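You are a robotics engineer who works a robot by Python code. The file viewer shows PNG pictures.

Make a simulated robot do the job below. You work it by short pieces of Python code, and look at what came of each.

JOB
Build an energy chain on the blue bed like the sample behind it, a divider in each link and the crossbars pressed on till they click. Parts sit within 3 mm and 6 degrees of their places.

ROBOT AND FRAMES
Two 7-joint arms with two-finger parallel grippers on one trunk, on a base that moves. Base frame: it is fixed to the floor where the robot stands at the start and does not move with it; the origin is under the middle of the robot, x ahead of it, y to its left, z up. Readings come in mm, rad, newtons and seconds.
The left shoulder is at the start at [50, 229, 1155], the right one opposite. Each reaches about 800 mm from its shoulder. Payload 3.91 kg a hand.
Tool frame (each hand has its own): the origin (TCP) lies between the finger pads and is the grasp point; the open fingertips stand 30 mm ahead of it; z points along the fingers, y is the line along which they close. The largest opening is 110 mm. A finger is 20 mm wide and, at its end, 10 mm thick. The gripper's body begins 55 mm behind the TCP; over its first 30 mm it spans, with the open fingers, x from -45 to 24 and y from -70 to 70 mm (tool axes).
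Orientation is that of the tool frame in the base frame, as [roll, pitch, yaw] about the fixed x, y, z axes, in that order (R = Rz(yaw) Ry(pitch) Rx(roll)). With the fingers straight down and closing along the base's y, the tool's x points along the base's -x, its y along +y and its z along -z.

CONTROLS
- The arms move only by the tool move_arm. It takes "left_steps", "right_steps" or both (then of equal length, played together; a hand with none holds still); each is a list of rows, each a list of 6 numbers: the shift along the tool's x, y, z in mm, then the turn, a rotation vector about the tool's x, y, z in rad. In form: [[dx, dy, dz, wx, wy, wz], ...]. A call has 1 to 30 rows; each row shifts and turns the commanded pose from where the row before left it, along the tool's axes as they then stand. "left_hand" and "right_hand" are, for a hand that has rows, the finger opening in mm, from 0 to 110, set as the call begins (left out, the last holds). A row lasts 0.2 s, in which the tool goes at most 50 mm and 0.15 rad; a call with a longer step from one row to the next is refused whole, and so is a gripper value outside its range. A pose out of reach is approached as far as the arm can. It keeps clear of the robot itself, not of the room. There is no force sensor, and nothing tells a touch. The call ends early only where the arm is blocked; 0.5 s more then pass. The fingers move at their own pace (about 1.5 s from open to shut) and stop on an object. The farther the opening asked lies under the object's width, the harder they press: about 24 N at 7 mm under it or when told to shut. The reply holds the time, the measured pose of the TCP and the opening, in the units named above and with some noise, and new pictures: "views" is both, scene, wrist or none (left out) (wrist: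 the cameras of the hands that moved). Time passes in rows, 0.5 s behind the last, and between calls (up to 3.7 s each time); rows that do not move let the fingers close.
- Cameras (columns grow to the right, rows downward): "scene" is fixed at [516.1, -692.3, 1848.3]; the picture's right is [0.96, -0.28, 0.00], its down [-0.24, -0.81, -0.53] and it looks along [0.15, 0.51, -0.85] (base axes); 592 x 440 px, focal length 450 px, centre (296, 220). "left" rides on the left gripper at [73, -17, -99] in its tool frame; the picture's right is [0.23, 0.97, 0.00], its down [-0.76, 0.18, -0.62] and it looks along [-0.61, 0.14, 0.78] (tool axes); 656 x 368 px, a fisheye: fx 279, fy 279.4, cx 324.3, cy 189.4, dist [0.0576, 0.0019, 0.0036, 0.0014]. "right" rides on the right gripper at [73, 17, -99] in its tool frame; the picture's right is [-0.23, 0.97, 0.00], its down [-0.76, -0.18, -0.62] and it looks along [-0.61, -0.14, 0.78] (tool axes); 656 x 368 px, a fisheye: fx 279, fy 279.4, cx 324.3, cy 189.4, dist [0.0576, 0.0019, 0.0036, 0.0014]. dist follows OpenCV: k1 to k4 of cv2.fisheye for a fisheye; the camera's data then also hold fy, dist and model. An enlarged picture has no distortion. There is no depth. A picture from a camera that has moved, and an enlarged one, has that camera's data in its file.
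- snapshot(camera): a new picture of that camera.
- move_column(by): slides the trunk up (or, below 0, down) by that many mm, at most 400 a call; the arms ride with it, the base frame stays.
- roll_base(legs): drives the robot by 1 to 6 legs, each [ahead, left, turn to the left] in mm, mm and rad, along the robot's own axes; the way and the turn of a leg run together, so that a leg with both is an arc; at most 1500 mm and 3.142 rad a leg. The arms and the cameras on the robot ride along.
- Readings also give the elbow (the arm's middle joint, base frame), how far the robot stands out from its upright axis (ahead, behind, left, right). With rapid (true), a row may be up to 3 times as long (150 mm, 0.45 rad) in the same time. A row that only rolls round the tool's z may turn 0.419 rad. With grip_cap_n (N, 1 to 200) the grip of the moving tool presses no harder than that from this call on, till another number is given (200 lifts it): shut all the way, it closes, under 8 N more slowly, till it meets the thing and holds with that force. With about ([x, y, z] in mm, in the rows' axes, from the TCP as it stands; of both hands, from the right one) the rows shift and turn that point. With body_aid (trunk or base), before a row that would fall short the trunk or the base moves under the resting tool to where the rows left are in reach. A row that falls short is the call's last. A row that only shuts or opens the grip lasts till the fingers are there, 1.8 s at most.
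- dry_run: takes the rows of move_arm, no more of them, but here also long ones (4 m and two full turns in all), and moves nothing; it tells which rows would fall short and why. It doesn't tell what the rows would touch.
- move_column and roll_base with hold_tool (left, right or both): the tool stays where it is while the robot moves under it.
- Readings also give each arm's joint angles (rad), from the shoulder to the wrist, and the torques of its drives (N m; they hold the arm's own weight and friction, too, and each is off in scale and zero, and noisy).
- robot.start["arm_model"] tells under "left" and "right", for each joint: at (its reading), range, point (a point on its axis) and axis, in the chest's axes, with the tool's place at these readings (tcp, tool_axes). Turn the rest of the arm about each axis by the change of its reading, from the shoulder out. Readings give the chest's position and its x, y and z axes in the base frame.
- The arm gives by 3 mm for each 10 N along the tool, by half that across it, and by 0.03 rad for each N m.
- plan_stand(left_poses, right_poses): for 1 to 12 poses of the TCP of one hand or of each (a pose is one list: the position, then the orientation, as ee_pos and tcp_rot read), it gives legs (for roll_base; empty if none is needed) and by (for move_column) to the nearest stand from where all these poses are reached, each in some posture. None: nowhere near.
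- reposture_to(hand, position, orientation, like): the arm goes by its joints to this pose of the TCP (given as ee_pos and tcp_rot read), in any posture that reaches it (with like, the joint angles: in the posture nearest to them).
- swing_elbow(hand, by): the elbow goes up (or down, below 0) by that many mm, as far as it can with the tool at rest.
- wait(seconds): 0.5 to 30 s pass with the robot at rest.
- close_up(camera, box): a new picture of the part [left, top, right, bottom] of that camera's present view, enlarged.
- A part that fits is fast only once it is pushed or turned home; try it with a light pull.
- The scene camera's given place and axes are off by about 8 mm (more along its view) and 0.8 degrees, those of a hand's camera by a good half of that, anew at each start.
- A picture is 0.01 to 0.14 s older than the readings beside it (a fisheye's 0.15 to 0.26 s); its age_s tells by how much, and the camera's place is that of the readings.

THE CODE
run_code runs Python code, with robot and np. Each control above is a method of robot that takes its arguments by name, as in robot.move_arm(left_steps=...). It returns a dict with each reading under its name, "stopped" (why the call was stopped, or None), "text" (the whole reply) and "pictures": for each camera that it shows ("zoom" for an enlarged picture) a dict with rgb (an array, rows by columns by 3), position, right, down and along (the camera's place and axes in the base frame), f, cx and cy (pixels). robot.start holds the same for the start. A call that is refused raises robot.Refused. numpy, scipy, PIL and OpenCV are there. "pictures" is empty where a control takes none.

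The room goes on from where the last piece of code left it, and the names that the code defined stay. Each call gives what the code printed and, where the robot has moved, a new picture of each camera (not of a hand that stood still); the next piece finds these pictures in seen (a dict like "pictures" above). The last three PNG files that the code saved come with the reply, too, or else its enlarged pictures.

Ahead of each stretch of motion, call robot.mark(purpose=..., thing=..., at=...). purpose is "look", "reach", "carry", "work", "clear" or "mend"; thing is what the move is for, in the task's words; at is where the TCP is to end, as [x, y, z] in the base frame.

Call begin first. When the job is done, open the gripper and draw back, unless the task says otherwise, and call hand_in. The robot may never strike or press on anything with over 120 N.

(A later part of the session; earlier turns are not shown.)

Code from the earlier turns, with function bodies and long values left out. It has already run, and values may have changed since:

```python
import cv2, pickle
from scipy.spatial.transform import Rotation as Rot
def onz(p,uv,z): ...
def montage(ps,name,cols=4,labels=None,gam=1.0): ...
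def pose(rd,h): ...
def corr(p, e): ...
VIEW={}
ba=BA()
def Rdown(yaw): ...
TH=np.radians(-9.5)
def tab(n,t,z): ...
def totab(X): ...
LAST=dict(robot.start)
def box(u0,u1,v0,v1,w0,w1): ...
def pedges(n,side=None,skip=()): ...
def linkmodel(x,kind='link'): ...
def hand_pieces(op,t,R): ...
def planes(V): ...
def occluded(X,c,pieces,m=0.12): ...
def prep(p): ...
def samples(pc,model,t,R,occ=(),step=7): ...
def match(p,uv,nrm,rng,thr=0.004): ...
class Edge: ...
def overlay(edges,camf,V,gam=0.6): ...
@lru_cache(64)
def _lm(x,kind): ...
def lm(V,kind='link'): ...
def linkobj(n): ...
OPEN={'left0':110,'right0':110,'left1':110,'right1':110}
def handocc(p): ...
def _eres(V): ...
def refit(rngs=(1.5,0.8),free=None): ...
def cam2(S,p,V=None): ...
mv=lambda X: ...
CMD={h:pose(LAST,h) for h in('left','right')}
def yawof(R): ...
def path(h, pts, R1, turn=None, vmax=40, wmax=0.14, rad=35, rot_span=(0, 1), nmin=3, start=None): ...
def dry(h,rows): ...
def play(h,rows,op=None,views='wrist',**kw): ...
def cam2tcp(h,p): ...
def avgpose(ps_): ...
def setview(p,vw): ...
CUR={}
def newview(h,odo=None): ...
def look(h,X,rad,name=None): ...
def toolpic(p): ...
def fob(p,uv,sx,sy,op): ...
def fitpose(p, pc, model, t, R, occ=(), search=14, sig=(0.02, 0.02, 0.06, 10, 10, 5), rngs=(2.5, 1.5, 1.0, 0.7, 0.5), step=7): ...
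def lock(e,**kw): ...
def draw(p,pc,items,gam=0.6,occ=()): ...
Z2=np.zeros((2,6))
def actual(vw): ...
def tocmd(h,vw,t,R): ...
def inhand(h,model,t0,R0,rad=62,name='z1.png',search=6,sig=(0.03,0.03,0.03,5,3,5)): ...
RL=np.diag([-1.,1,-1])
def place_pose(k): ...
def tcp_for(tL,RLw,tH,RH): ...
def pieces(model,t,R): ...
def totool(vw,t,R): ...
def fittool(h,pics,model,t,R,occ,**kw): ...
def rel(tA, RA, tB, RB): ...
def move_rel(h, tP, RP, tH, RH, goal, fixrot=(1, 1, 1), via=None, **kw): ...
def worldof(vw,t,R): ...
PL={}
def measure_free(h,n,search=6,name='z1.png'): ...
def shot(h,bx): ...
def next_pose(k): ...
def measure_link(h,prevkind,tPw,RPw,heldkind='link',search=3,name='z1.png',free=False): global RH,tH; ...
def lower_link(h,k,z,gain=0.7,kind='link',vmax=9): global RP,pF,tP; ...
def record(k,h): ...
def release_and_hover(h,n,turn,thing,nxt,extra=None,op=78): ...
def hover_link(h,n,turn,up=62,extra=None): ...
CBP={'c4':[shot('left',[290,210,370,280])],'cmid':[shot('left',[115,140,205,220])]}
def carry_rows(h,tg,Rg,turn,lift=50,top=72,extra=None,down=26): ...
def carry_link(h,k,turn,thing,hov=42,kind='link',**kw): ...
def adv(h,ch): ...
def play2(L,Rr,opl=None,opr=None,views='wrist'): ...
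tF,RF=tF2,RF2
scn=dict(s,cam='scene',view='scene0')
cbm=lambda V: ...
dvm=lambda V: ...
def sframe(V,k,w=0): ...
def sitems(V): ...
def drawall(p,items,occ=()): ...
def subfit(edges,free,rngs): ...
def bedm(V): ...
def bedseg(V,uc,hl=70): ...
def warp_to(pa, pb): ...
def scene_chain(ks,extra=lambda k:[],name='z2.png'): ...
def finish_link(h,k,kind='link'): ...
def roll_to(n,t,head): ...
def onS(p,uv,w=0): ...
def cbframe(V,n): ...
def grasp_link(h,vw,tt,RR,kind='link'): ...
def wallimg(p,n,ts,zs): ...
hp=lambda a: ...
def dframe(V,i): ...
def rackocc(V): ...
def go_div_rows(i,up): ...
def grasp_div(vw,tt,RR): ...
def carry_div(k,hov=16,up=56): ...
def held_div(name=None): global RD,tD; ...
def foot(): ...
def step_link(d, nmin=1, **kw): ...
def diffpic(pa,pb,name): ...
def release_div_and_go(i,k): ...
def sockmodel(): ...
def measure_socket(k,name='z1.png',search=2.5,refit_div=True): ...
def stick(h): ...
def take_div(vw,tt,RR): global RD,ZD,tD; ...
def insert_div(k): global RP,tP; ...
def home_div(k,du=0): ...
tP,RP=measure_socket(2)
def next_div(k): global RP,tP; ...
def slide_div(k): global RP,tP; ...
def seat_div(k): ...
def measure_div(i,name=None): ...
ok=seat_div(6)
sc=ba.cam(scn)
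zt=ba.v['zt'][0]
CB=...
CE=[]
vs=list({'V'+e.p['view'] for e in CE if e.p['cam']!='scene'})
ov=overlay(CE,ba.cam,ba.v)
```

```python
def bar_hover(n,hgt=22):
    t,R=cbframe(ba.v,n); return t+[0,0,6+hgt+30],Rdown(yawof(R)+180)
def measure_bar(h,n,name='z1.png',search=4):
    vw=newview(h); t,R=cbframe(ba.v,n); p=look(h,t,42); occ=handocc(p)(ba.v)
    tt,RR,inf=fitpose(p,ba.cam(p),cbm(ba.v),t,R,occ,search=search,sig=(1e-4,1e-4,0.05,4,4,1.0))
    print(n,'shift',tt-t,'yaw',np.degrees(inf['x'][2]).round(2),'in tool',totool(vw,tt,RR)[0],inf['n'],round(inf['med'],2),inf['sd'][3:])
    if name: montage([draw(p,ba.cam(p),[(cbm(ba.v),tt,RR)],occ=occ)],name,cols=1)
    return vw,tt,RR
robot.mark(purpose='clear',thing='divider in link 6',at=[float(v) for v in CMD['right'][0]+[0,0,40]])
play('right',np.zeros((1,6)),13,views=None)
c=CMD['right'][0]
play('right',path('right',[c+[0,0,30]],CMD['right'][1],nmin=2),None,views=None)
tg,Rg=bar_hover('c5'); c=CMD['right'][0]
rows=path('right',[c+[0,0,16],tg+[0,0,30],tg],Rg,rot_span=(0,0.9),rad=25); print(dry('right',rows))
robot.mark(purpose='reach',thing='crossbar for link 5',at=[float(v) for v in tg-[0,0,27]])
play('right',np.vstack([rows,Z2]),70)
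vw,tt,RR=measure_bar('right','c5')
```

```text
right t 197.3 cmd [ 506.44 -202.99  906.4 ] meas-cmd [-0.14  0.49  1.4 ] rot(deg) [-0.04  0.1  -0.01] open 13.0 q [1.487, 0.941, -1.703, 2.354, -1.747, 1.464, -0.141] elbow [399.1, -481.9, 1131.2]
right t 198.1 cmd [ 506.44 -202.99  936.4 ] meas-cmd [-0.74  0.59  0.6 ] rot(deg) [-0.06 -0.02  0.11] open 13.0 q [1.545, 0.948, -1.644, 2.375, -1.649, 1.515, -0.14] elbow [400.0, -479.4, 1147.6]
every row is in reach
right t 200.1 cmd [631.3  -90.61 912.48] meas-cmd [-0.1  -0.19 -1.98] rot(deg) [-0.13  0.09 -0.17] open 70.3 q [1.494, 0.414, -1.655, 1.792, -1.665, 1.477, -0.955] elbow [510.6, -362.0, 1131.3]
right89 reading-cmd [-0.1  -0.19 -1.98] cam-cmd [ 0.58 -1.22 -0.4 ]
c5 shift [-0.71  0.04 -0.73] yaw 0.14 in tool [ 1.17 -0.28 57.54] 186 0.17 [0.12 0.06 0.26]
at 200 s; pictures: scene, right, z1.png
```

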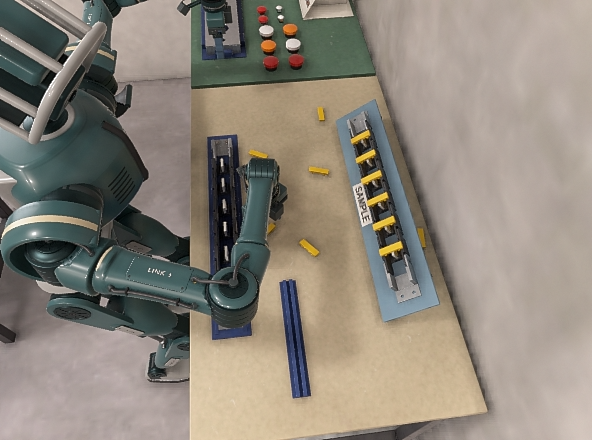

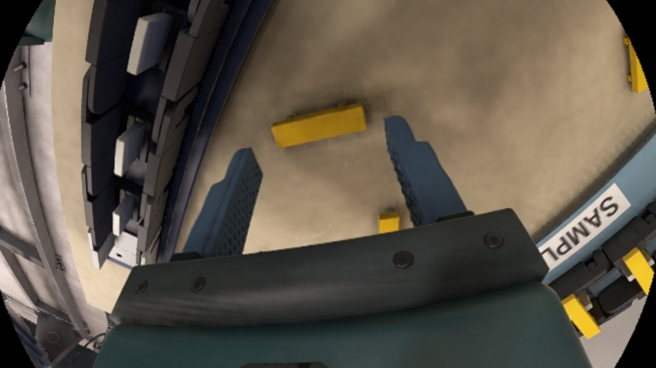

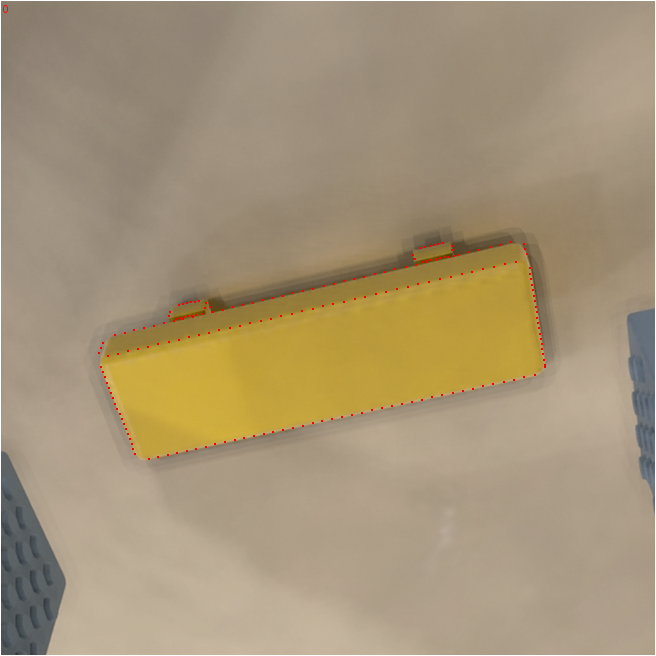

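```python
def barocc(op): return [box(-10.3,10.3,s_*(op/2+0.2),s_*(op/2+10.5),8,30.3) for s_ in(1,-1)]+hand_pieces(op,np.zeros(3),np.eye(3))[1::2]
def held_bar(h,t0,search=2,zs=1.0,ps=0.003,ys=0.002):
    global tB,RBar
    vw=CUR[h]['view']; t,R=VIEW[vw]
    p=look(h,t+R@[0,0,30],40); q=toolpic(p); pc=corr(q,ba.v['E'+h]); occ=barocc(max(OPEN[vw],55.5))
    tB,RBar,inf=fitpose(q,pc,cbm(ba.v),np.array(t0,float),RL,occ,search=search,sig=(2e-4,ps,ys,3,1,zs),rngs=(1.2,0.8,0.6,0.5))
    print('held bar',tB,np.degrees(Rot.from_matrix(RL.T@RBar).as_rotvec()),inf['n'],round(inf['med'],2),inf['sd'][3:])
    return draw(q,pc,[(cbm(ba.v),tB,RBar)],occ=occ,gam=0.8)
def take_bar(h,n,vw,tt,RR,depth=30.7):
    t,R=cbframe(ba.v,n); z=0.5*(tt[2]+t[2])
    tg,Rg=tocmd(h,vw,np.r_[tt[:2],z+depth],Rdown(yawof(RR)+180)); tg=tg+0.5*stick(h)
    play(h,path(h,[tg+[0,0,12],tg],Rg,vmax=10,rad=3,rot_span=(0,0.6)),None,views=None)
    play(h,np.zeros((1,6)),45,views=None)
    vw=newview(h); z0=actual(vw)[0][2]-t[2]; print('depth by readings',z0.round(2))
    return held_bar(h,[0,0,z0])
im=take_bar('right','c5',vw,tt,RR); montage([im],'z1.png',cols=1)
```

```text
right t 201.1 cmd [630.47 -90.22 885.41] meas-cmd [ 0.83 -0.48  1.09] rot(deg) [-0.11  0.13  0.03] open 70.3 q [1.45, 0.407, -1.686, 1.778, -1.714, 1.436, -0.962] elbow [511.6, -362.9, 1124.7]
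right t 201.9 cmd [630.47 -90.22 885.41] meas-cmd [ 0.83 -0.38  1.09] rot(deg) [-0.11  0.13  0.03] open 55.1 q [1.45, 0.407, -1.686, 1.778, -1.714, 1.436, -0.962] elbow [511.6, -362.9, 1124.7]
right90 reading-cmd [ 0.83 -0.38  1.09] cam-cmd [ 0.79 -1.99  0.62]
depth by readings 31.78
held bar [-0.41 -0.24 31.27] [ 0.   -0.08 -0.28] 185 0.24 [0.13 0.06 0.23]
at 202 s; pictures: scene, right, z1.png
```

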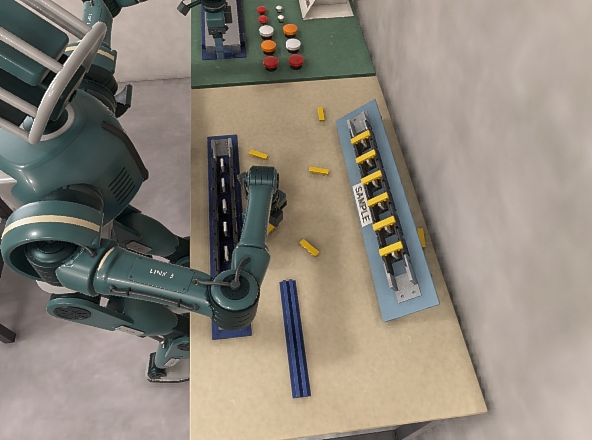

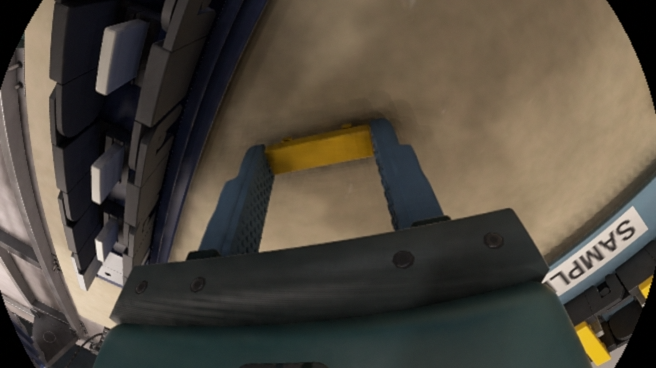

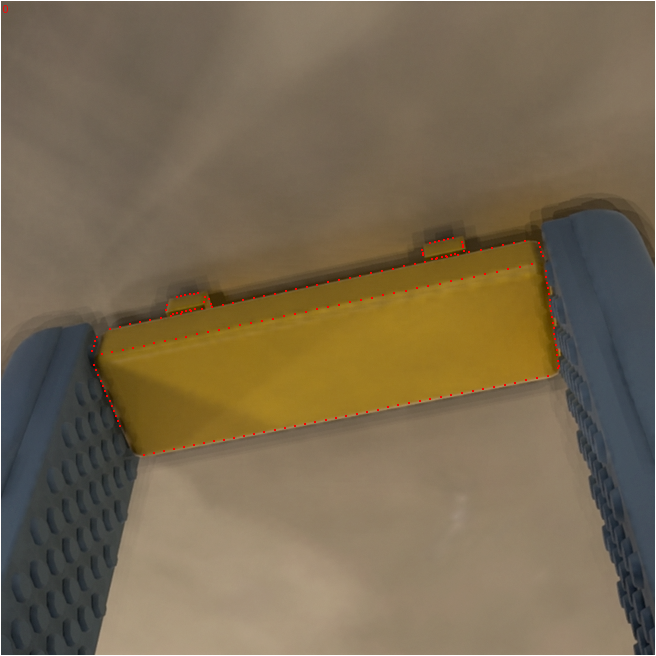

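```python
DONE=set()
def carry_bar(h,k,hov=43,up=None,extra=None):
    t,R=PL[k]; c=CMD[h][0]
    tg,Rg=tcp_for(t+[0,0,hov],RF,tB,RL@Rot.from_euler('z',Rot.from_matrix(RL.T@RBar).as_rotvec()[2]).as_matrix())
    top=tg[2]+20
    rows=path(h,[np.r_[c[:2],top]]+(extra or [])+[tg+[0,0,20],tg],Rg,rad=28,rot_span=(0.1,0.9)); txt=dry(h,rows)
    if 'every row is in reach' not in txt: print(txt); return False
    robot.mark(purpose='carry',thing='crossbar for link %d'%k,at=[float(v) for v in tg-[0,0,hov-35]])
    play(h,np.vstack([rows,Z2])); return True
def bar_vs_link(h,k,name='z1.png',search=2.5,zs=0.3,refit=True):
    global tP,RP
    vw=newview(h); im=held_bar(h,tB,search=0,zs=0.3) if refit else None
    t,R=PL[k]; p=look(h,t+R@[-14,0,30],48); t0_,R0_=totool(vw,t,R)
    occ=hand_pieces(OPEN[vw],np.zeros(3),np.eye(3))+pieces(cbm(ba.v),tB,RBar)+pieces(dvm(ba.v),t0_+R0_@[0,0,33],R0_)
    for j in(k-1,k+1): occ+=pieces(lm(ba.v,'FB' if j==0 else 'EB' if j==7 else 'link'),t0_+R0_@[70*(j-k),0,0],R0_)
    tP,RP,inf,qs,pcs=fittool(h,[p],sockmodel(),t0_,R0_,occ,search=search,sig=(1e-4,1e-4,0.005,4,4,zs),rngs=(1.2,0.8,0.6,0.5))
    print('link shift',tP-t0_,inf['n'],round(inf['med'],2),'BAR in link frame',*rel(tP,RP,tB,RBar))
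    if name: montage([draw(qs[0],pcs[0],[(sockmodel(),tP,RP),(cbm(ba.v),tB,RBar)],occ=occ[:5]+occ[8:]),dict(qs[0],rgb=(255*(p['rgb']/255.)**0.6).astype(np.uint8))],name,cols=2)
    return p
if carry_bar('right',5): pA=bar_vs_link('right',5)
```

```text
right t 204.3 cmd [ 520.26 -133.43  930.23] meas-cmd [ 0.44 -0.87 -0.63] rot(deg) [0.12 0.   0.11] open 55.1 q [1.518, 0.67, -1.649, 2.279, -1.674, 1.511, 0.04] elbow [462.2, -431.0, 1141.9]
right91 reading-cmd [ 0.44 -0.87 -0.63] cam-cmd [-0.4  -1.64 -0.11]
held bar [ 0.09 -0.25 30.27] [ 0.    0.01 -0.25] 183 0.24 [0.14 0.06 0.24]
link shift [-1.48 -0.98  0.13] 343 0.28 BAR in link frame [-0.82  1.18 43.76] [-0.02  0.14  0.1 ]
at 204 s; pictures: scene, right, z1.png
```

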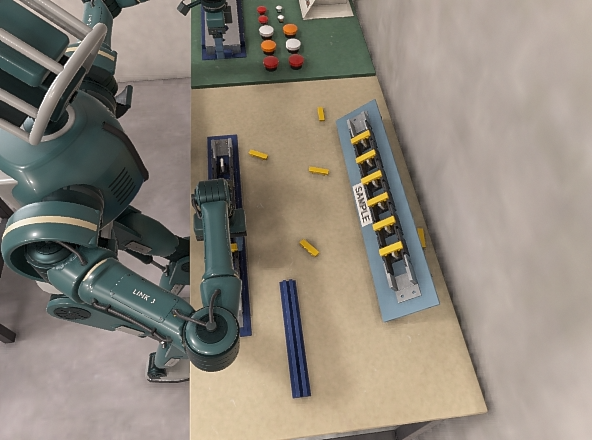

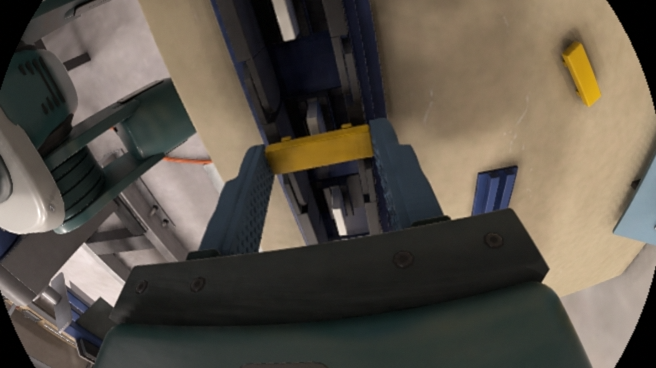

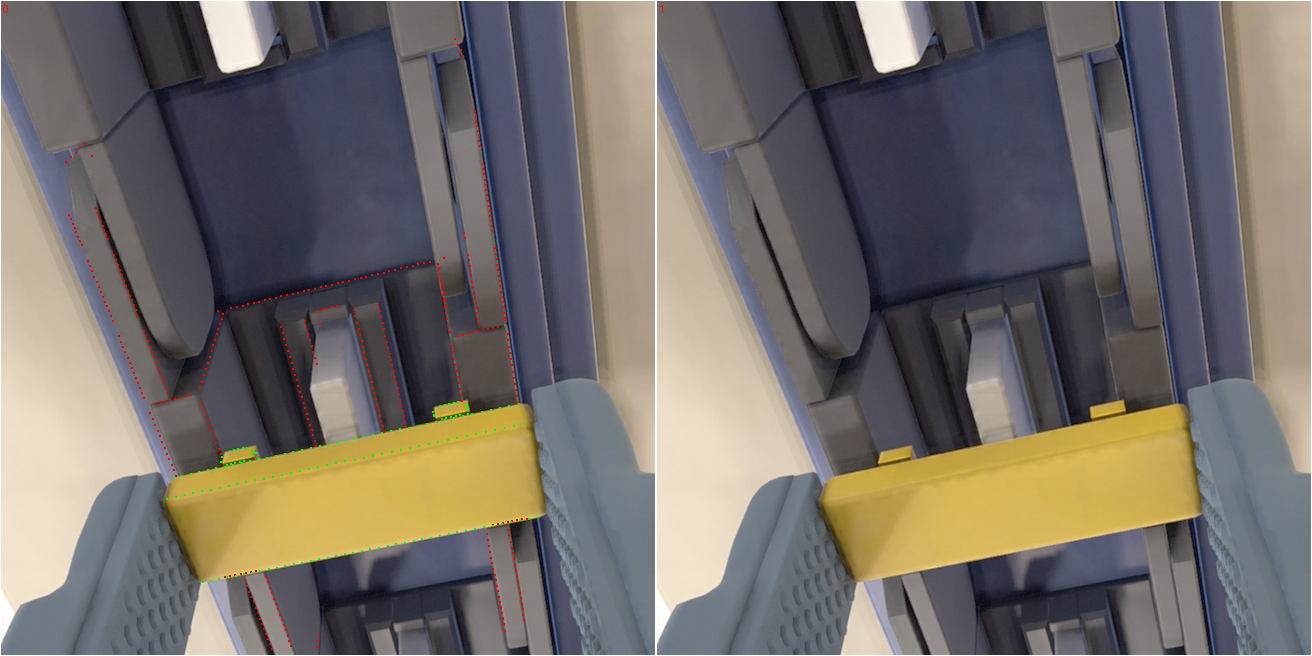

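```python
im=held_bar('right',[-0.4,-0.2,31.1],search=0,zs=0.005)
def start_bar(h,k,z=37.2):
    d,a=rel(tP,RP,tB,RBar); tc,Rcm=CMD[h]; e=stick(h); print('bar at',d,'stick',e)
    g=RF@[-d[0],-d[1],0]+0.4*np.r_[e[:2],0]; zc=PL[k][0][2]+tB[2]
    play(h,np.vstack([path(h,[tc+g+[0,0,-1],np.r_[(tc+g)[:2],zc+z]],Rcm,nmin=3,rad=0.5,vmax=4),Z2]))
    return bar_vs_link(h,k,refit=False)
pA=start_bar('right',5)
```

```text
held bar [-0.37 -0.24 31.1 ] [ 0.   -0.   -0.25] 185 0.38 [0.04 0.06 0.01]
bar at [-0.35  1.19 42.93] stick [ 0.02 -1.26 -0.37]
right t 205.4 cmd [ 519.03 -134.08  924.26] meas-cmd [ 0.07 -0.52 -0.36] rot(deg) [0.12 0.   0.11] open 55.1 q [1.506, 0.672, -1.662, 2.283, -1.695, 1.504, 0.042] elbow [466.4, -428.8, 1135.0]
right92 reading-cmd [ 0.07 -0.52 -0.36] cam-cmd [-0.32 -0.09 -0.13]
link shift [-0.72 -0.98 -0.31] 390 0.46 BAR in link frame [ 0.34 -0.22 36.65] [-0.03  0.12  0.18]
at 205 s; pictures: scene, right, z1.png
```

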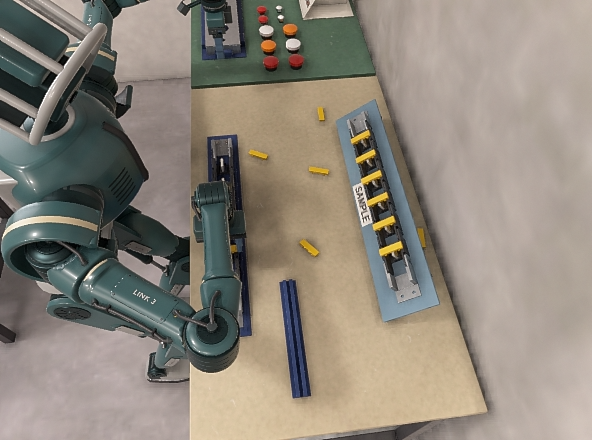

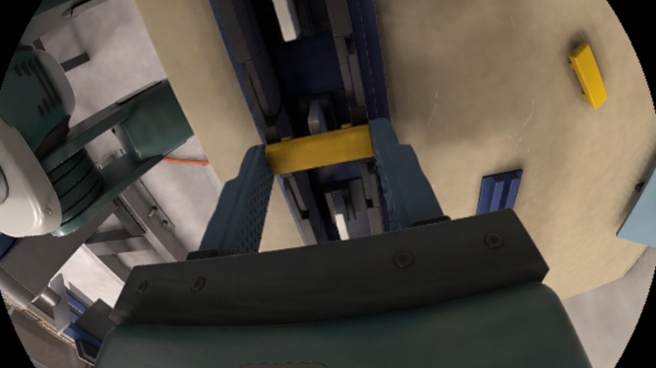

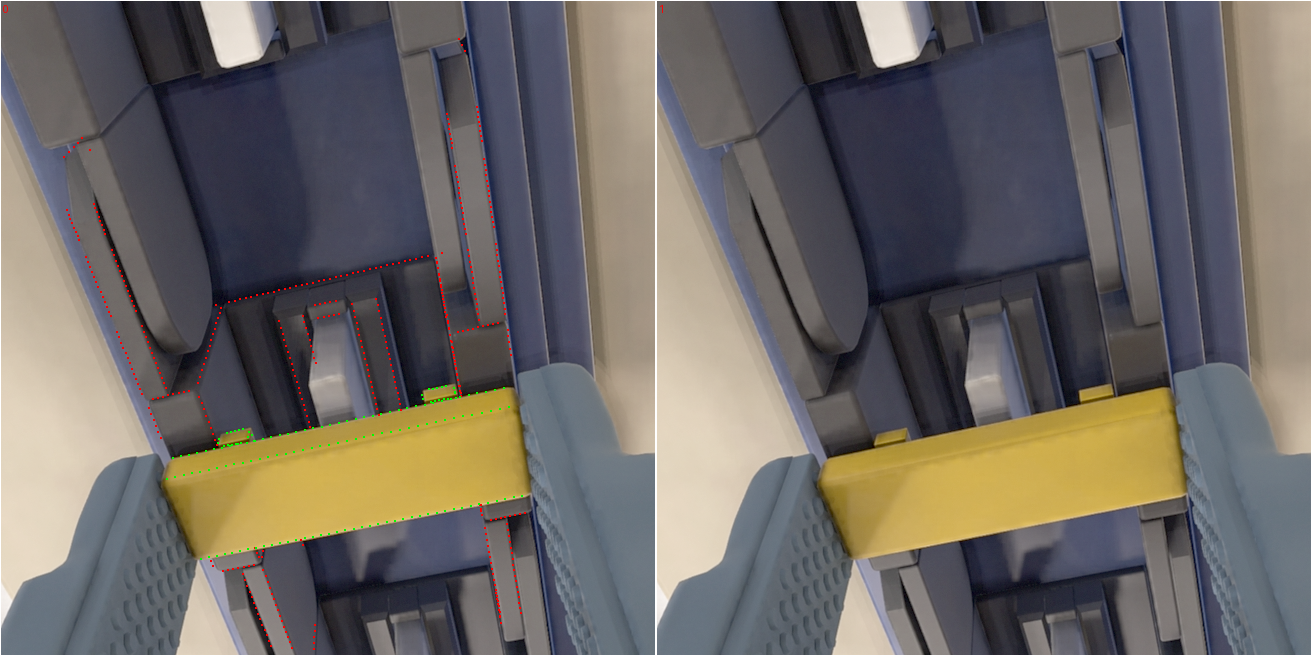

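```python
robot.mark(purpose='work',thing='crossbar on link 5',at=[519.,-134.,922.])
zc=PL[5][0][2]+tB[2]; PS=[look('right',PL[5][0]+RF@[-8,0,35],38)]
for z in(33.5,30.5,27.5):
    tc,Rcm=CMD['right']
    play('right',np.vstack([path('right',[np.r_[tc[:2],zc+z]],Rcm,nmin=2),Z2]))
    print('  cmd',z,'reading',round(LAST['right_ee_pos'][2]-zc,2),LAST['right_joint torques'])
    bar_vs_link('right',5,name=None,search=0,refit=False); PS.append(look('right',PL[5][0]+RF@[-8,0,35],38))
def diffim(pa,pb):
    g=lambda a:(255*(a/255)**0.6).astype(np.uint8); A=pa['rgb'].mean(2); B=warp_to(pa,pb).mean(2)
    return dict(pa,rgb=np.dstack([g(A),g(B),g(B)]))
montage([diffim(PS[0],PS[1]),diffim(PS[1],PS[2]),diffim(PS[2],PS[3]),PS[3]],'z1.png',cols=2)
```

```text
right t 206.3 cmd [ 519.03 -134.08  920.56] meas-cmd [0.37 0.08 2.24] rot(deg) [0.   0.02 0.11] open 55.1 q [1.503, 0.67, -1.663, 2.279, -1.698, 1.503, 0.04] elbow [463.5, -427.7, 1131.0]
  cmd 33.5 reading 35.74 [7.51, -0.44, 3.87, 1.06, -0.2, -0.42, 0.08]
right93 reading-cmd [0.37 0.08 2.24] cam-cmd [-0.18 -0.94  3.25]
link shift [-0.76 -0.71 -0.68] 380 0.43 BAR in link frame [ 0.39 -0.23 35.57] [-0.01  0.11  0.2 ]
right t 207.2 cmd [ 519.03 -134.08  917.56] meas-cmd [0.37 0.08 5.14] rot(deg) [0.   0.02 0.11] open 55.1 q [1.501, 0.67, -1.663, 2.279, -1.7, 1.504, 0.04] elbow [463.5, -427.7, 1131.0]
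  cmd 30.5 reading 35.64 [6.27, -0.45, 2.8, 0.41, -0.29, -0.7, 0.04]
right94 reading-cmd [0.37 0.08 5.14] cam-cmd [-0.25 -0.95  6.25]
link shift [-0.76 -0.73 -0.65] 379 0.43 BAR in link frame [ 0.41 -0.24 35.55] [0.   0.11 0.18]
right t 208.1 cmd [ 519.03 -134.08  914.56] meas-cmd [0.37 0.18 8.14] rot(deg) [-0.01 -0.09  0.11] open 55.1 q [1.501, 0.67, -1.663, 2.279, -1.702, 1.504, 0.04] elbow [463.5, -427.7, 1131.0]
  cmd 27.5 reading 35.64 [3.77, -1.4, 0.59, 0.07, -0.46, -1.08, 0.1]
right95 reading-cmd [0.37 0.18 8.14] cam-cmd [-0.3  -0.98  9.22]
link shift [-0.73 -0.7  -0.62] 381 0.44 BAR in link frame [ 0.4  -0.25 35.56] [0.1  0.11 0.18]
at 208 s; pictures: scene, z1.png
```

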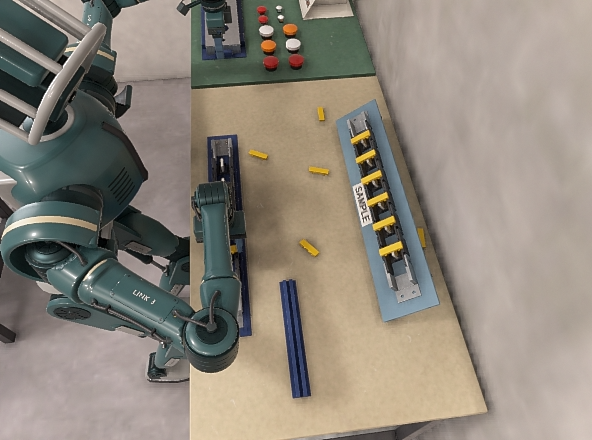

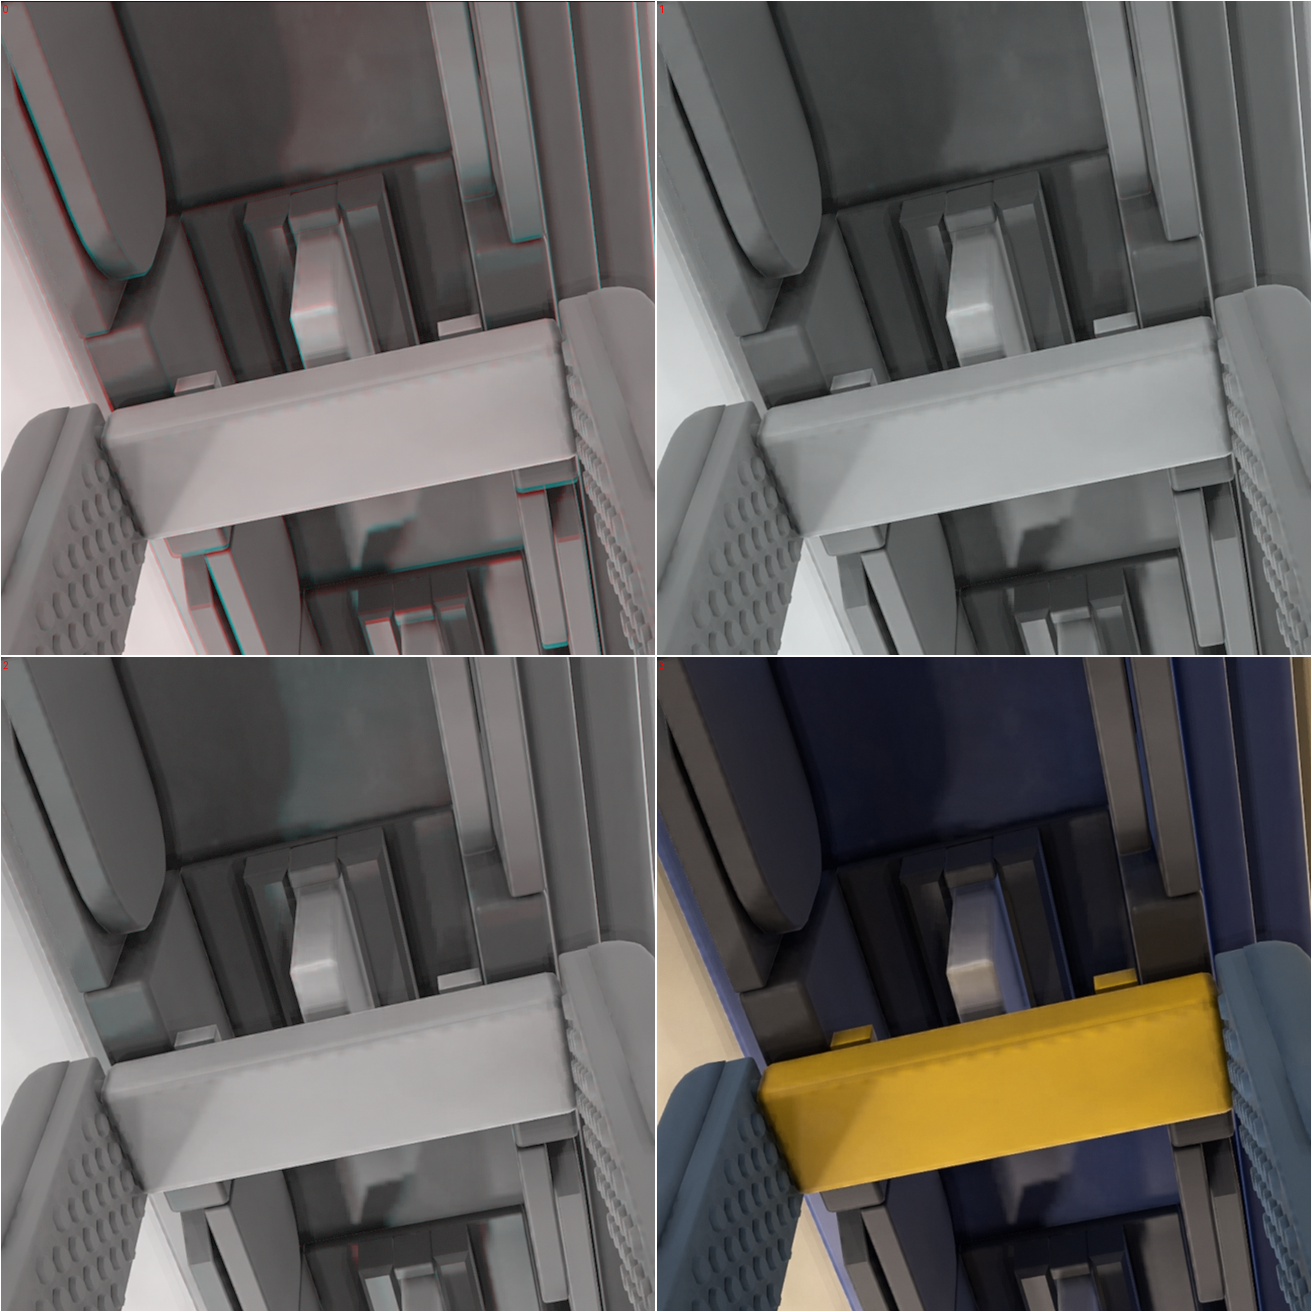

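```python
tc,Rcm=CMD['right']
play('right',np.vstack([path('right',[np.r_[tc[:2],zc+39]],Rcm,nmin=3),Z2]))
print('reading',round(LAST['right_ee_pos'][2]-zc,2),LAST['right_joint torques'])
newview('right'); PS.append(look('right',PL[5][0]+RF@[-8,0,35],38))
montage([diffim(PS[3],PS[4]),dict(PS[4],rgb=(255*(PS[4]['rgb']/255.)**0.6).astype(np.uint8))],'z1.png',cols=2)
```

```text
right t 209.2 cmd [ 519.03 -134.08  926.06] meas-cmd [-0.83 -0.42 -1.16] rot(deg) [0.12 0.   0.11] open 55.1 q [1.504, 0.672, -1.656, 2.286, -1.693, 1.508, 0.045] elbow [463.9, -428.6, 1137.7]
reading 37.84 [9.24, 0.39, 5.68, 0.75, -0.07, -0.06, 0.08]
right96 reading-cmd [-0.83 -0.42 -1.16] cam-cmd [-1.18  0.47 -0.94]
at 209 s; pictures: scene, z1.png
```

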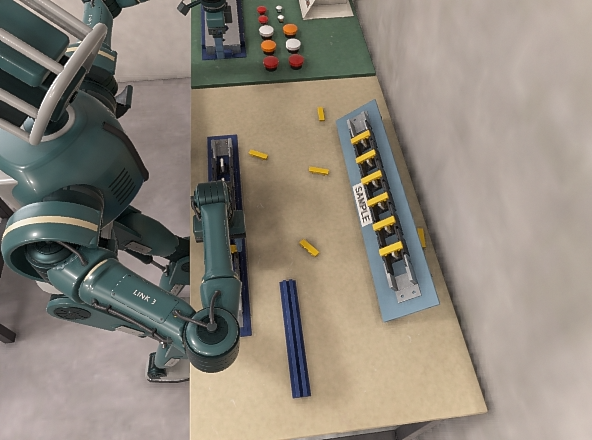

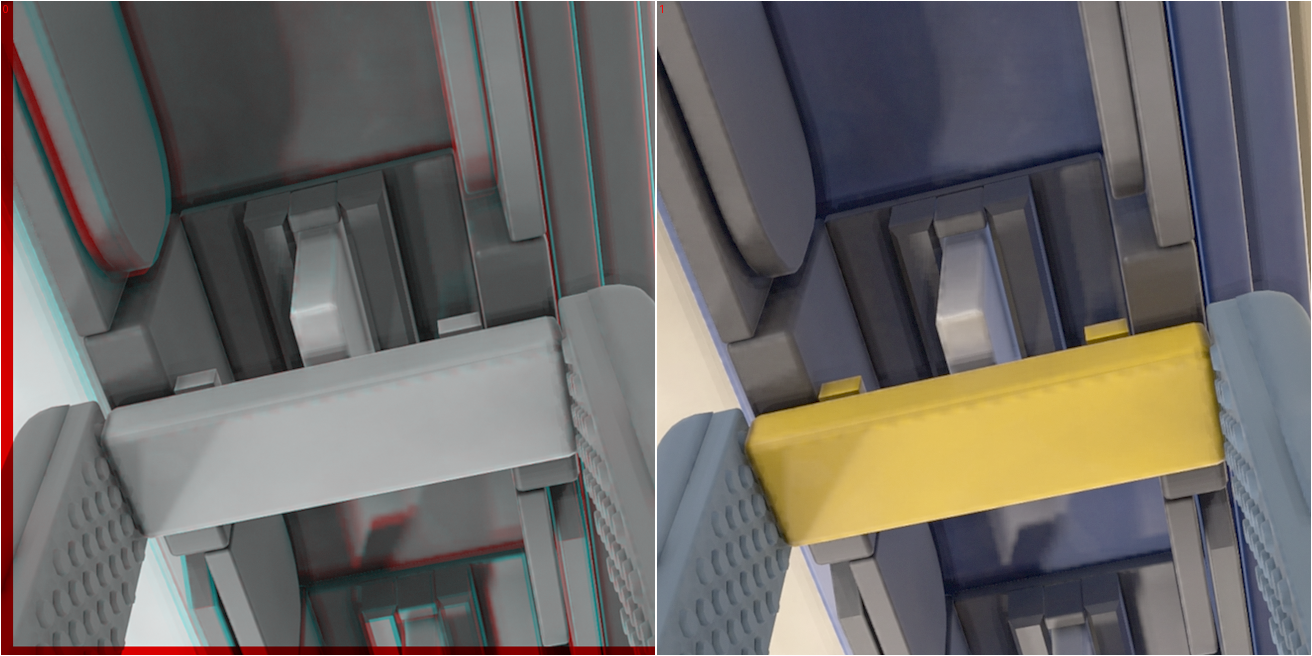

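```python
def set_back(h,k):
    tc,Rcm=CMD[h]; zc=PL[k][0][2]+tB[2]
    play(h,path(h,[np.r_[tc[:2],zc+34.7]],Rcm,nmin=2),views=None)
    robot.mark(purpose='clear',thing='crossbar on link %d'%k,at=[float(v) for v in CMD[h][0]+[0,0,25]])
    play(h,np.zeros((1,6)),70,views=None); DONE.add(k)
def to_bar(h,n,k,up=26,extra=None,turn=None):
    tg,Rg=bar_hover(n); c=CMD[h][0]
    rows=path(h,[c+[0,0,up]]+(extra or [])+[tg+[0,0,26],tg],Rg,rot_span=(0.08,0.92),rad=25,turn=turn); txt=dry(h,rows)
    if 'every row is in reach' not in txt: print(txt); return None
    robot.mark(purpose='reach',thing='crossbar for link %d'%k,at=[float(v) for v in tg-[0,0,27]])
    play(h,np.vstack([rows,Z2]),70)
    return measure_bar(h,n,name=None)
def bar_vs_link(h,k,name='z1.png',search=2.5,zs=0.3,refit=True):
    global tP,RP
    vw=newview(h); im=held_bar(h,tB,search=0,zs=0.005) if refit else None
    t,R=PL[k]; p=look(h,t+R@[-14,0,30],48); t0_,R0_=totool(vw,t,R)
    oh=hand_pieces(OPEN[vw],np.zeros(3),np.eye(3)); oo=pieces(dvm(ba.v),t0_+R0_@[0,0,33],R0_)
    for j in(k-1,k+1):
        oo+=pieces(lm(ba.v,'FB' if j==0 else 'EB' if j==7 else 'link'),t0_+R0_@[70*(j-k),0,0],R0_)
        if j in DONE: oo+=pieces(cbm(ba.v),t0_+R0_@[70*(j-k),0,35.5],R0_)
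    tP,RP,inf,qs,pcs=fittool(h,[p],sockmodel(),t0_,R0_,oh+oo+pieces(cbm(ba.v),tB,RBar),search=search,sig=(1e-4,1e-4,0.005,4,4,zs),rngs=(1.2,0.8,0.6,0.5))
    print('link shift',tP-t0_,inf['n'],round(inf['med'],2),'BAR in link frame',*rel(tP,RP,tB,RBar))
    if name: montage([draw(qs[0],pcs[0],[(sockmodel(),tP,RP),(cbm(ba.v),tB,RBar)],occ=oh+oo),dict(qs[0],rgb=(255*(p['rgb']/255.)**0.6).astype(np.uint8))],name,cols=2)
    return p
set_back('right',5)
vw,tt,RR=to_bar('right','c7',6)
pS=look('scene',PL[5][0]+[0,0,25],60,'z2.png')
im=take_bar('right','c7',vw,tt,RR)
if 54<LAST['right_opening']<57 and 29.7<tB[2]<32.5 and carry_bar('right',6): pA=bar_vs_link('right',6)
```

```text
right t 209.8 cmd [ 519.03 -134.08  921.76] meas-cmd [ 0.37 -0.82  0.34] rot(deg) [0.12 0.   0.11] open 55.1 q [1.499, 0.672, -1.66, 2.285, -1.7, 1.504, 0.044] elbow [463.8, -428.5, 1136.7]
right t 210.6 cmd [ 519.03 -134.08  921.76] meas-cmd [-1.83  0.98  0.44] rot(deg) [0.   0.02 0.11] open 70.1 q [1.497, 0.67, -1.663, 2.283, -1.703, 1.504, 0.045] elbow [465.1, -427.1, 1135.5]
right t 213.1 cmd [ 722.46 -166.19  912.48] meas-cmd [ 1.04 -0.91 -0.88] rot(deg) [-0.1  -0.25 -0.15] open 70.1 q [1.496, 0.445, -1.632, 1.436, -1.628, 1.471, 0.325] elbow [507.2, -374.9, 1131.4]
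right97 reading-cmd [ 1.04 -0.91 -0.88] cam-cmd [ 1.01 -0.28 -0.88]
c7 shift [0.   0.25 0.19] yaw -0.12 in tool [-0.62 -1.41 56.92] 185 0.15 [0.11 0.05 0.23]
right t 214.2 cmd [ 721.96 -165.65  885.72] meas-cmd [ 0.14 -1.65  1.08] rot(deg) [-0.1   0.11 -0.02] open 70.1 q [1.454, 0.438, -1.649, 1.419, -1.653, 1.433, 0.318] elbow [505.5, -372.2, 1120.5]
right t 214.7 cmd [ 721.96 -165.65  885.72] meas-cmd [ 0.14 -1.75  0.98] rot(deg) [-0.1   0.11 -0.02] open 54.8 q [1.454, 0.438, -1.649, 1.419, -1.653, 1.433, 0.318] elbow [505.5, -372.2, 1120.5]
right98 reading-cmd [ 0.14 -1.75  0.98] cam-cmd [ 0.36 -2.4   0.83]
depth by readings 32.14
held bar [ 1.   -0.15 31.41] [ 0.    0.08 -0.08] 192 0.24 [0.11 0.05 0.2 ]
right t 217.4 cmd [ 508.22 -203.41  930.37] meas-cmd [ 0.68 -0.69 -0.47] rot(deg) [ 0.02  0.09 -0.2 ] open 54.8 q [1.515, 0.944, -1.653, 2.363, -1.682, 1.504, -0.141] elbow [398.3, -479.3, 1142.5]
right99 reading-cmd [ 0.68 -0.69 -0.47] cam-cmd [-0.51  0.86 -0.56]
held bar [ 0.95 -0.23 31.41] [ 0.   -0.03 -0.1 ] 182 0.31 [0.04 0.06 0.01]
link shift [-1.18 -1.04 -0.37] 356 0.37 BAR in link frame [-1.25  0.98 42.11] [-0.1   0.02 -0.12]
at 217 s; pictures: scene, right, z2.png, z1.png
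```

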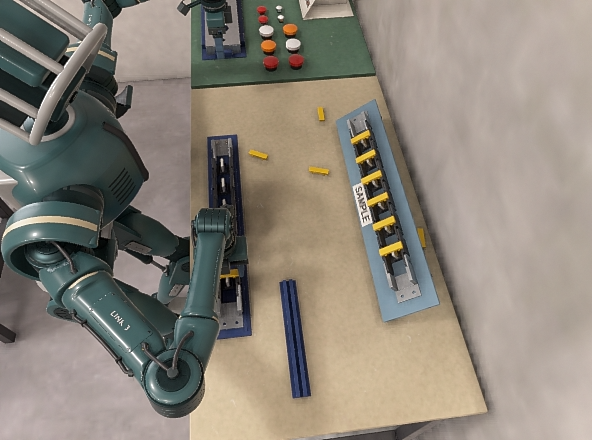

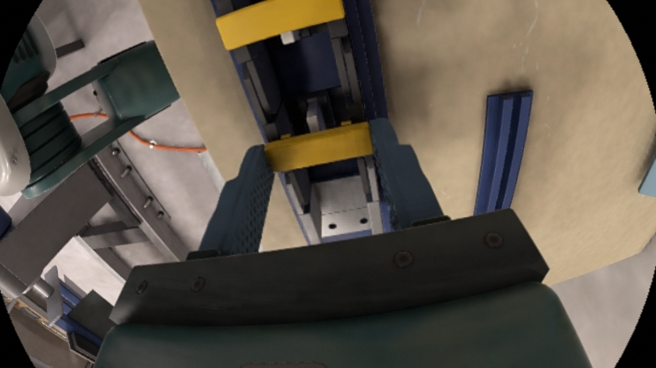

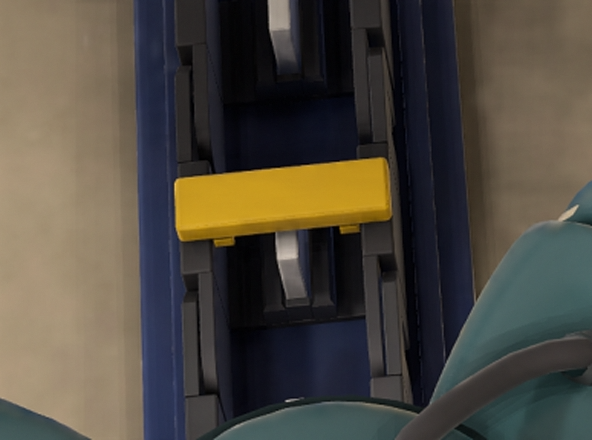

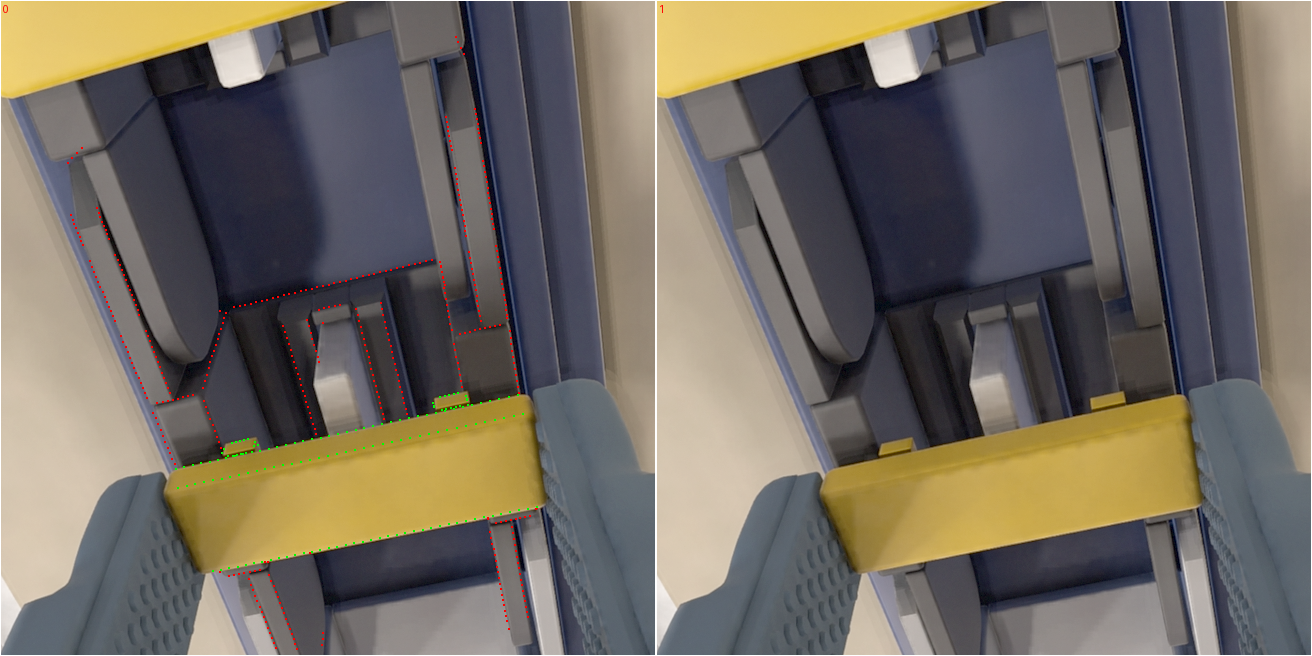

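```python
def press_bar(h,k,name='z2.png'):
    d,a=rel(tP,RP,tB,RBar)
    if d[2]>38.4 or abs(d[1])>1.0 or abs(d[0])>1.6: print('not started',d); return False
    tc,Rcm=CMD[h]; zc=PL[k][0][2]+tB[2]
    robot.mark(purpose='work',thing='crossbar on link %d'%k,at=[float(v) for v in np.r_[tc[:2],zc+35.5]])
    play(h,np.vstack([path(h,[np.r_[tc[:2],zc+27.5]],Rcm,vmax=3),Z2]))
    z1=LAST[h+'_ee_pos'][2]-zc
    bar_vs_link(h,k,name=None,search=0,refit=False); p1=look(h,PL[k][0]+RF@[-8,0,35],38)
    play(h,np.vstack([path(h,[np.r_[tc[:2],zc+39.3]],Rcm,nmin=3),Z2]))
    z2=LAST[h+'_ee_pos'][2]-zc; newview(h); p2=look(h,PL[k][0]+RF@[-8,0,35],38)
    print('pressed at',round(z1,1),'pulled to',round(z2,1))
    montage([diffim(p1,p2),dict(p2,rgb=(255*(p2['rgb']/255.)**0.6).astype(np.uint8))],name,cols=2); return True
pA=start_bar('right',6)
press_bar('right',6)
```

```text
bar at [-1.25  0.98 42.11] stick [ 0.08  0.08 -0.51]
right t 218.5 cmd [ 507.09 -204.45  924.57] meas-cmd [-0.19 -0.65  1.03] rot(deg) [ 0.02  0.09 -0.26] open 54.8 q [1.503, 0.949, -1.662, 2.363, -1.7, 1.497, -0.145] elbow [396.4, -480.9, 1139.9]
right100 reading-cmd [-0.19 -0.65  1.03] cam-cmd [ 0.45 -0.03 -0.52]
link shift [-1.33 -1.19 -0.19] 361 0.37 BAR in link frame [ 0.22  0.31 37.26] [-0.08  0.04 -0.14]
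right t 219.8 cmd [ 507.09 -204.45  914.87] meas-cmd [0.91 0.55 7.93] rot(deg) [-0.12 -0.01 -0.26] open 54.8 q [1.497, 0.949, -1.662, 2.36, -1.707, 1.497, -0.148] elbow [395.0, -483.3, 1137.4]
right101 reading-cmd [0.91 0.55 7.93] cam-cmd [ 0.03 -0.3   8.59]
link shift [-1.02 -0.52  0.68] 394 0.41 BAR in link frame [ 0.09 -0.04 36.44] [ 0.03 -0.11 -0.14]
right t 220.9 cmd [ 507.09 -204.45  926.67] meas-cmd [1.31 0.35 0.13] rot(deg) [ 0.13  0.07 -0.26] open 54.8 q [1.503, 0.953, -1.655, 2.365, -1.696, 1.501, -0.147] elbow [396.0, -481.0, 1137.4]
right102 reading-cmd [1.31 0.35 0.13] cam-cmd [-0.31 -0.09 -0.85]
pressed at 35.4 pulled to 39.4
at 221 s; pictures: scene, right, z1.png, z2.png
```

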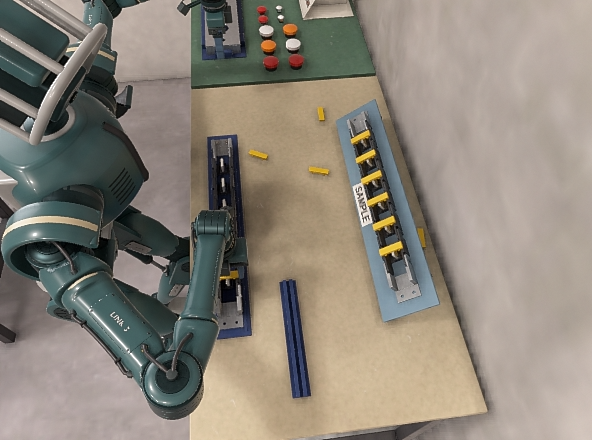

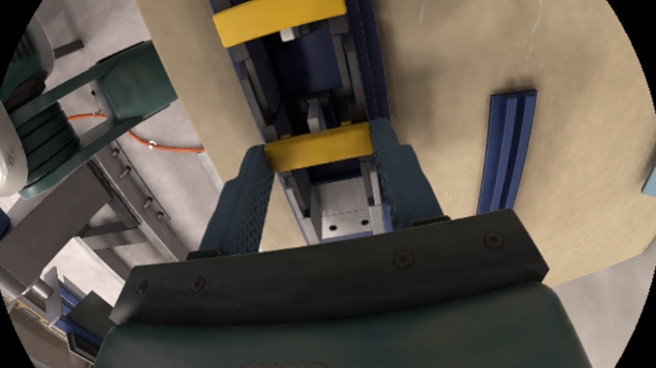

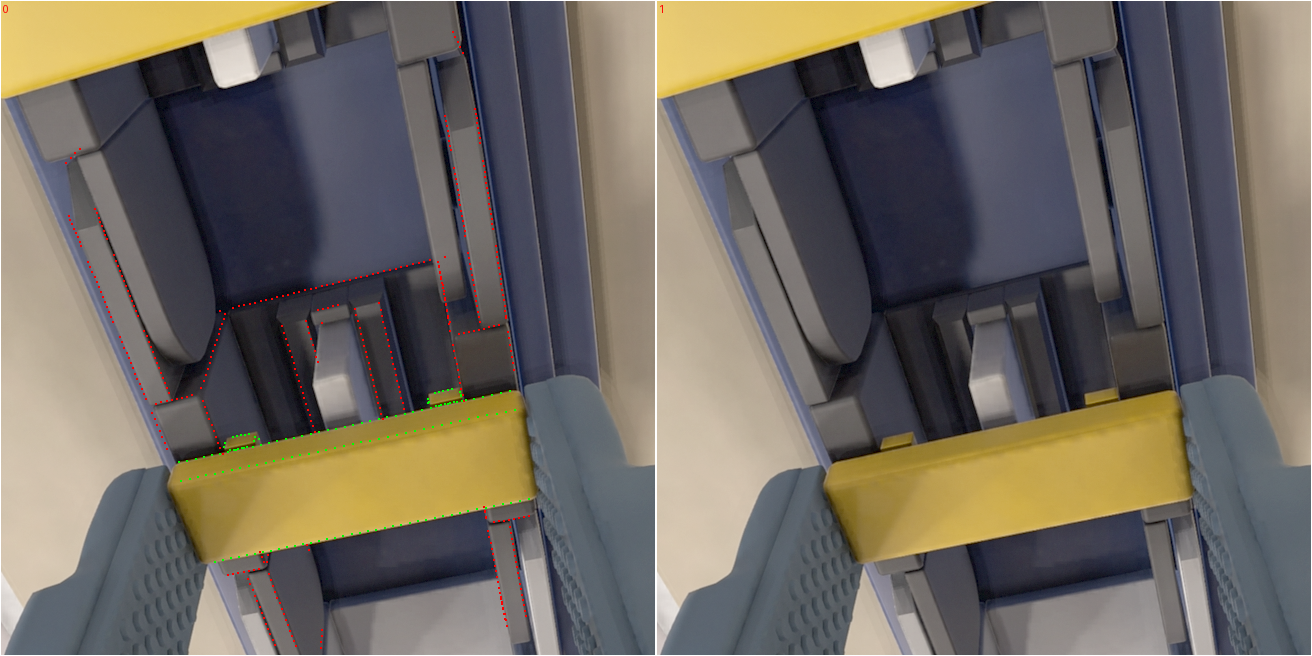

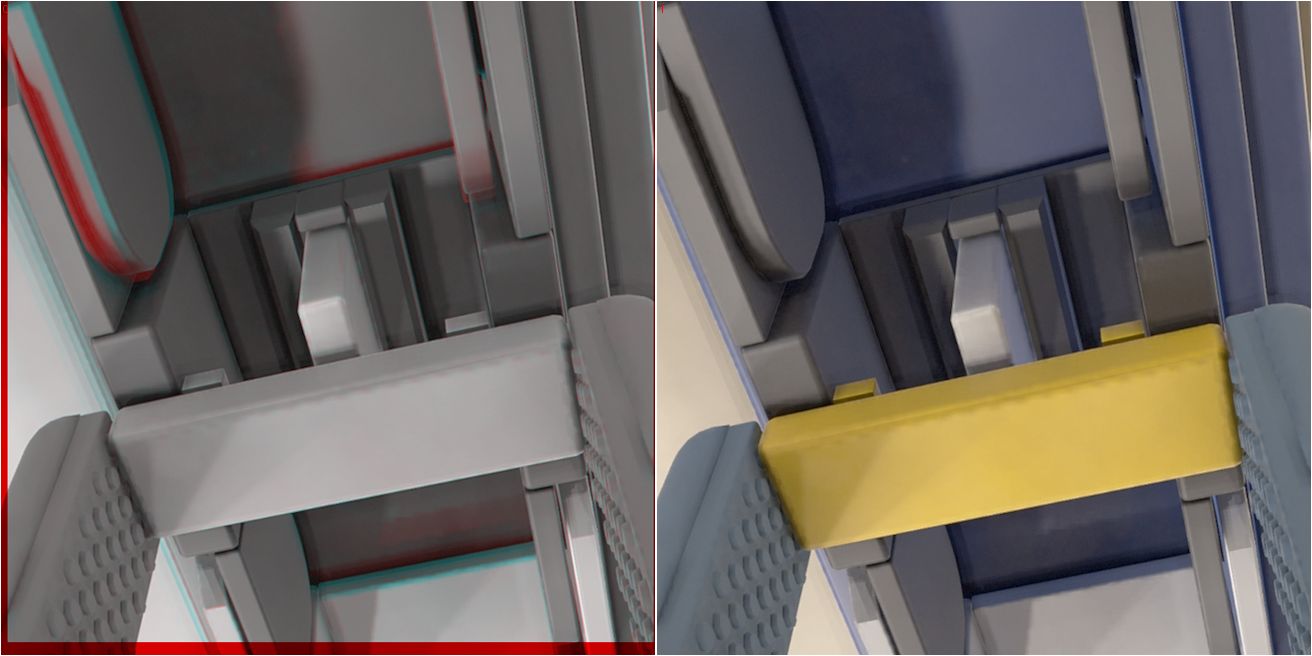

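```python
set_back('right',6)
CMD['left']=avgpose([pose(LAST,'left'),cam2tcp('left',robot.snapshot(camera='left')['pictures']['left'])])
c=CMD['right'][0]; parkR=tab(150,-240,1010)
rr_=path('right',[c+[0,0,50],parkR],Rdown(80.5+10),rot_span=(0.2,1)); print(dry('right',rr_))
tg,Rg=bar_hover('c4')
rl=path('left',[tab(190,400,1020),tg+[0,0,30],tg],Rg,turn=-119,rot_span=(0,0.93),rad=40); print(len(rl),dry('left',rl))
robot.mark(purpose='reach',thing='crossbar for link 1',at=[float(v) for v in tg-[0,0,27]])
play2(np.vstack([rl,Z2]),rr_,70,None)
vw,tt,RR=measure_bar('left','c4')
```

```text
right t 221.7 cmd [ 507.09 -204.45  922.07] meas-cmd [-0.29 -0.25  1.23] rot(deg) [-0.1   0.11 -0.26] open 54.8 q [1.496, 0.949, -1.66, 2.363, -1.707, 1.499, -0.145] elbow [395.6, -481.7, 1135.8]
right t 222.3 cmd [ 507.09 -204.45  922.07] meas-cmd [-0.09 -0.45  0.33] rot(deg) [-0.2   0.18 -0.26] open 70.0 q [1.494, 0.948, -1.662, 2.361, -1.709, 1.499, -0.145] elbow [395.6, -481.7, 1135.8]
every row is in reach
19 every row is in reach
left cmd [674.6  168.8  912.48] meas-cmd [-0.7  -0.2  -1.08] rot [ 0.16  0.21 -0.03] open 70.2 q [1.377, 0.934, -1.522, 1.979, 1.424, -1.524, -1.033] elbow [548.9, 440.3, 1119.5]
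right cmd [ 543.28 -334.25 1010.  ] meas-cmd [-0.08 -0.05 -1.6 ] rot [ 0.11 -0.03  0.03] open 70.0 q [1.66, 1.26, -1.525, 2.14, -1.477, 1.665, -0.859] elbow [307.6, -517.1, 1167.7]
left103 reading-cmd [-0.7  -0.2  -1.08] cam-cmd [-1.74 -0.78 -1.53]
c4 shift [-1.22  0.03 -0.22] yaw 0.09 in tool [ 0.31 -0.01 56.91] 191 0.12 [0.12 0.05 0.23]
at 227 s; pictures: scene, right, left, z1.png
```

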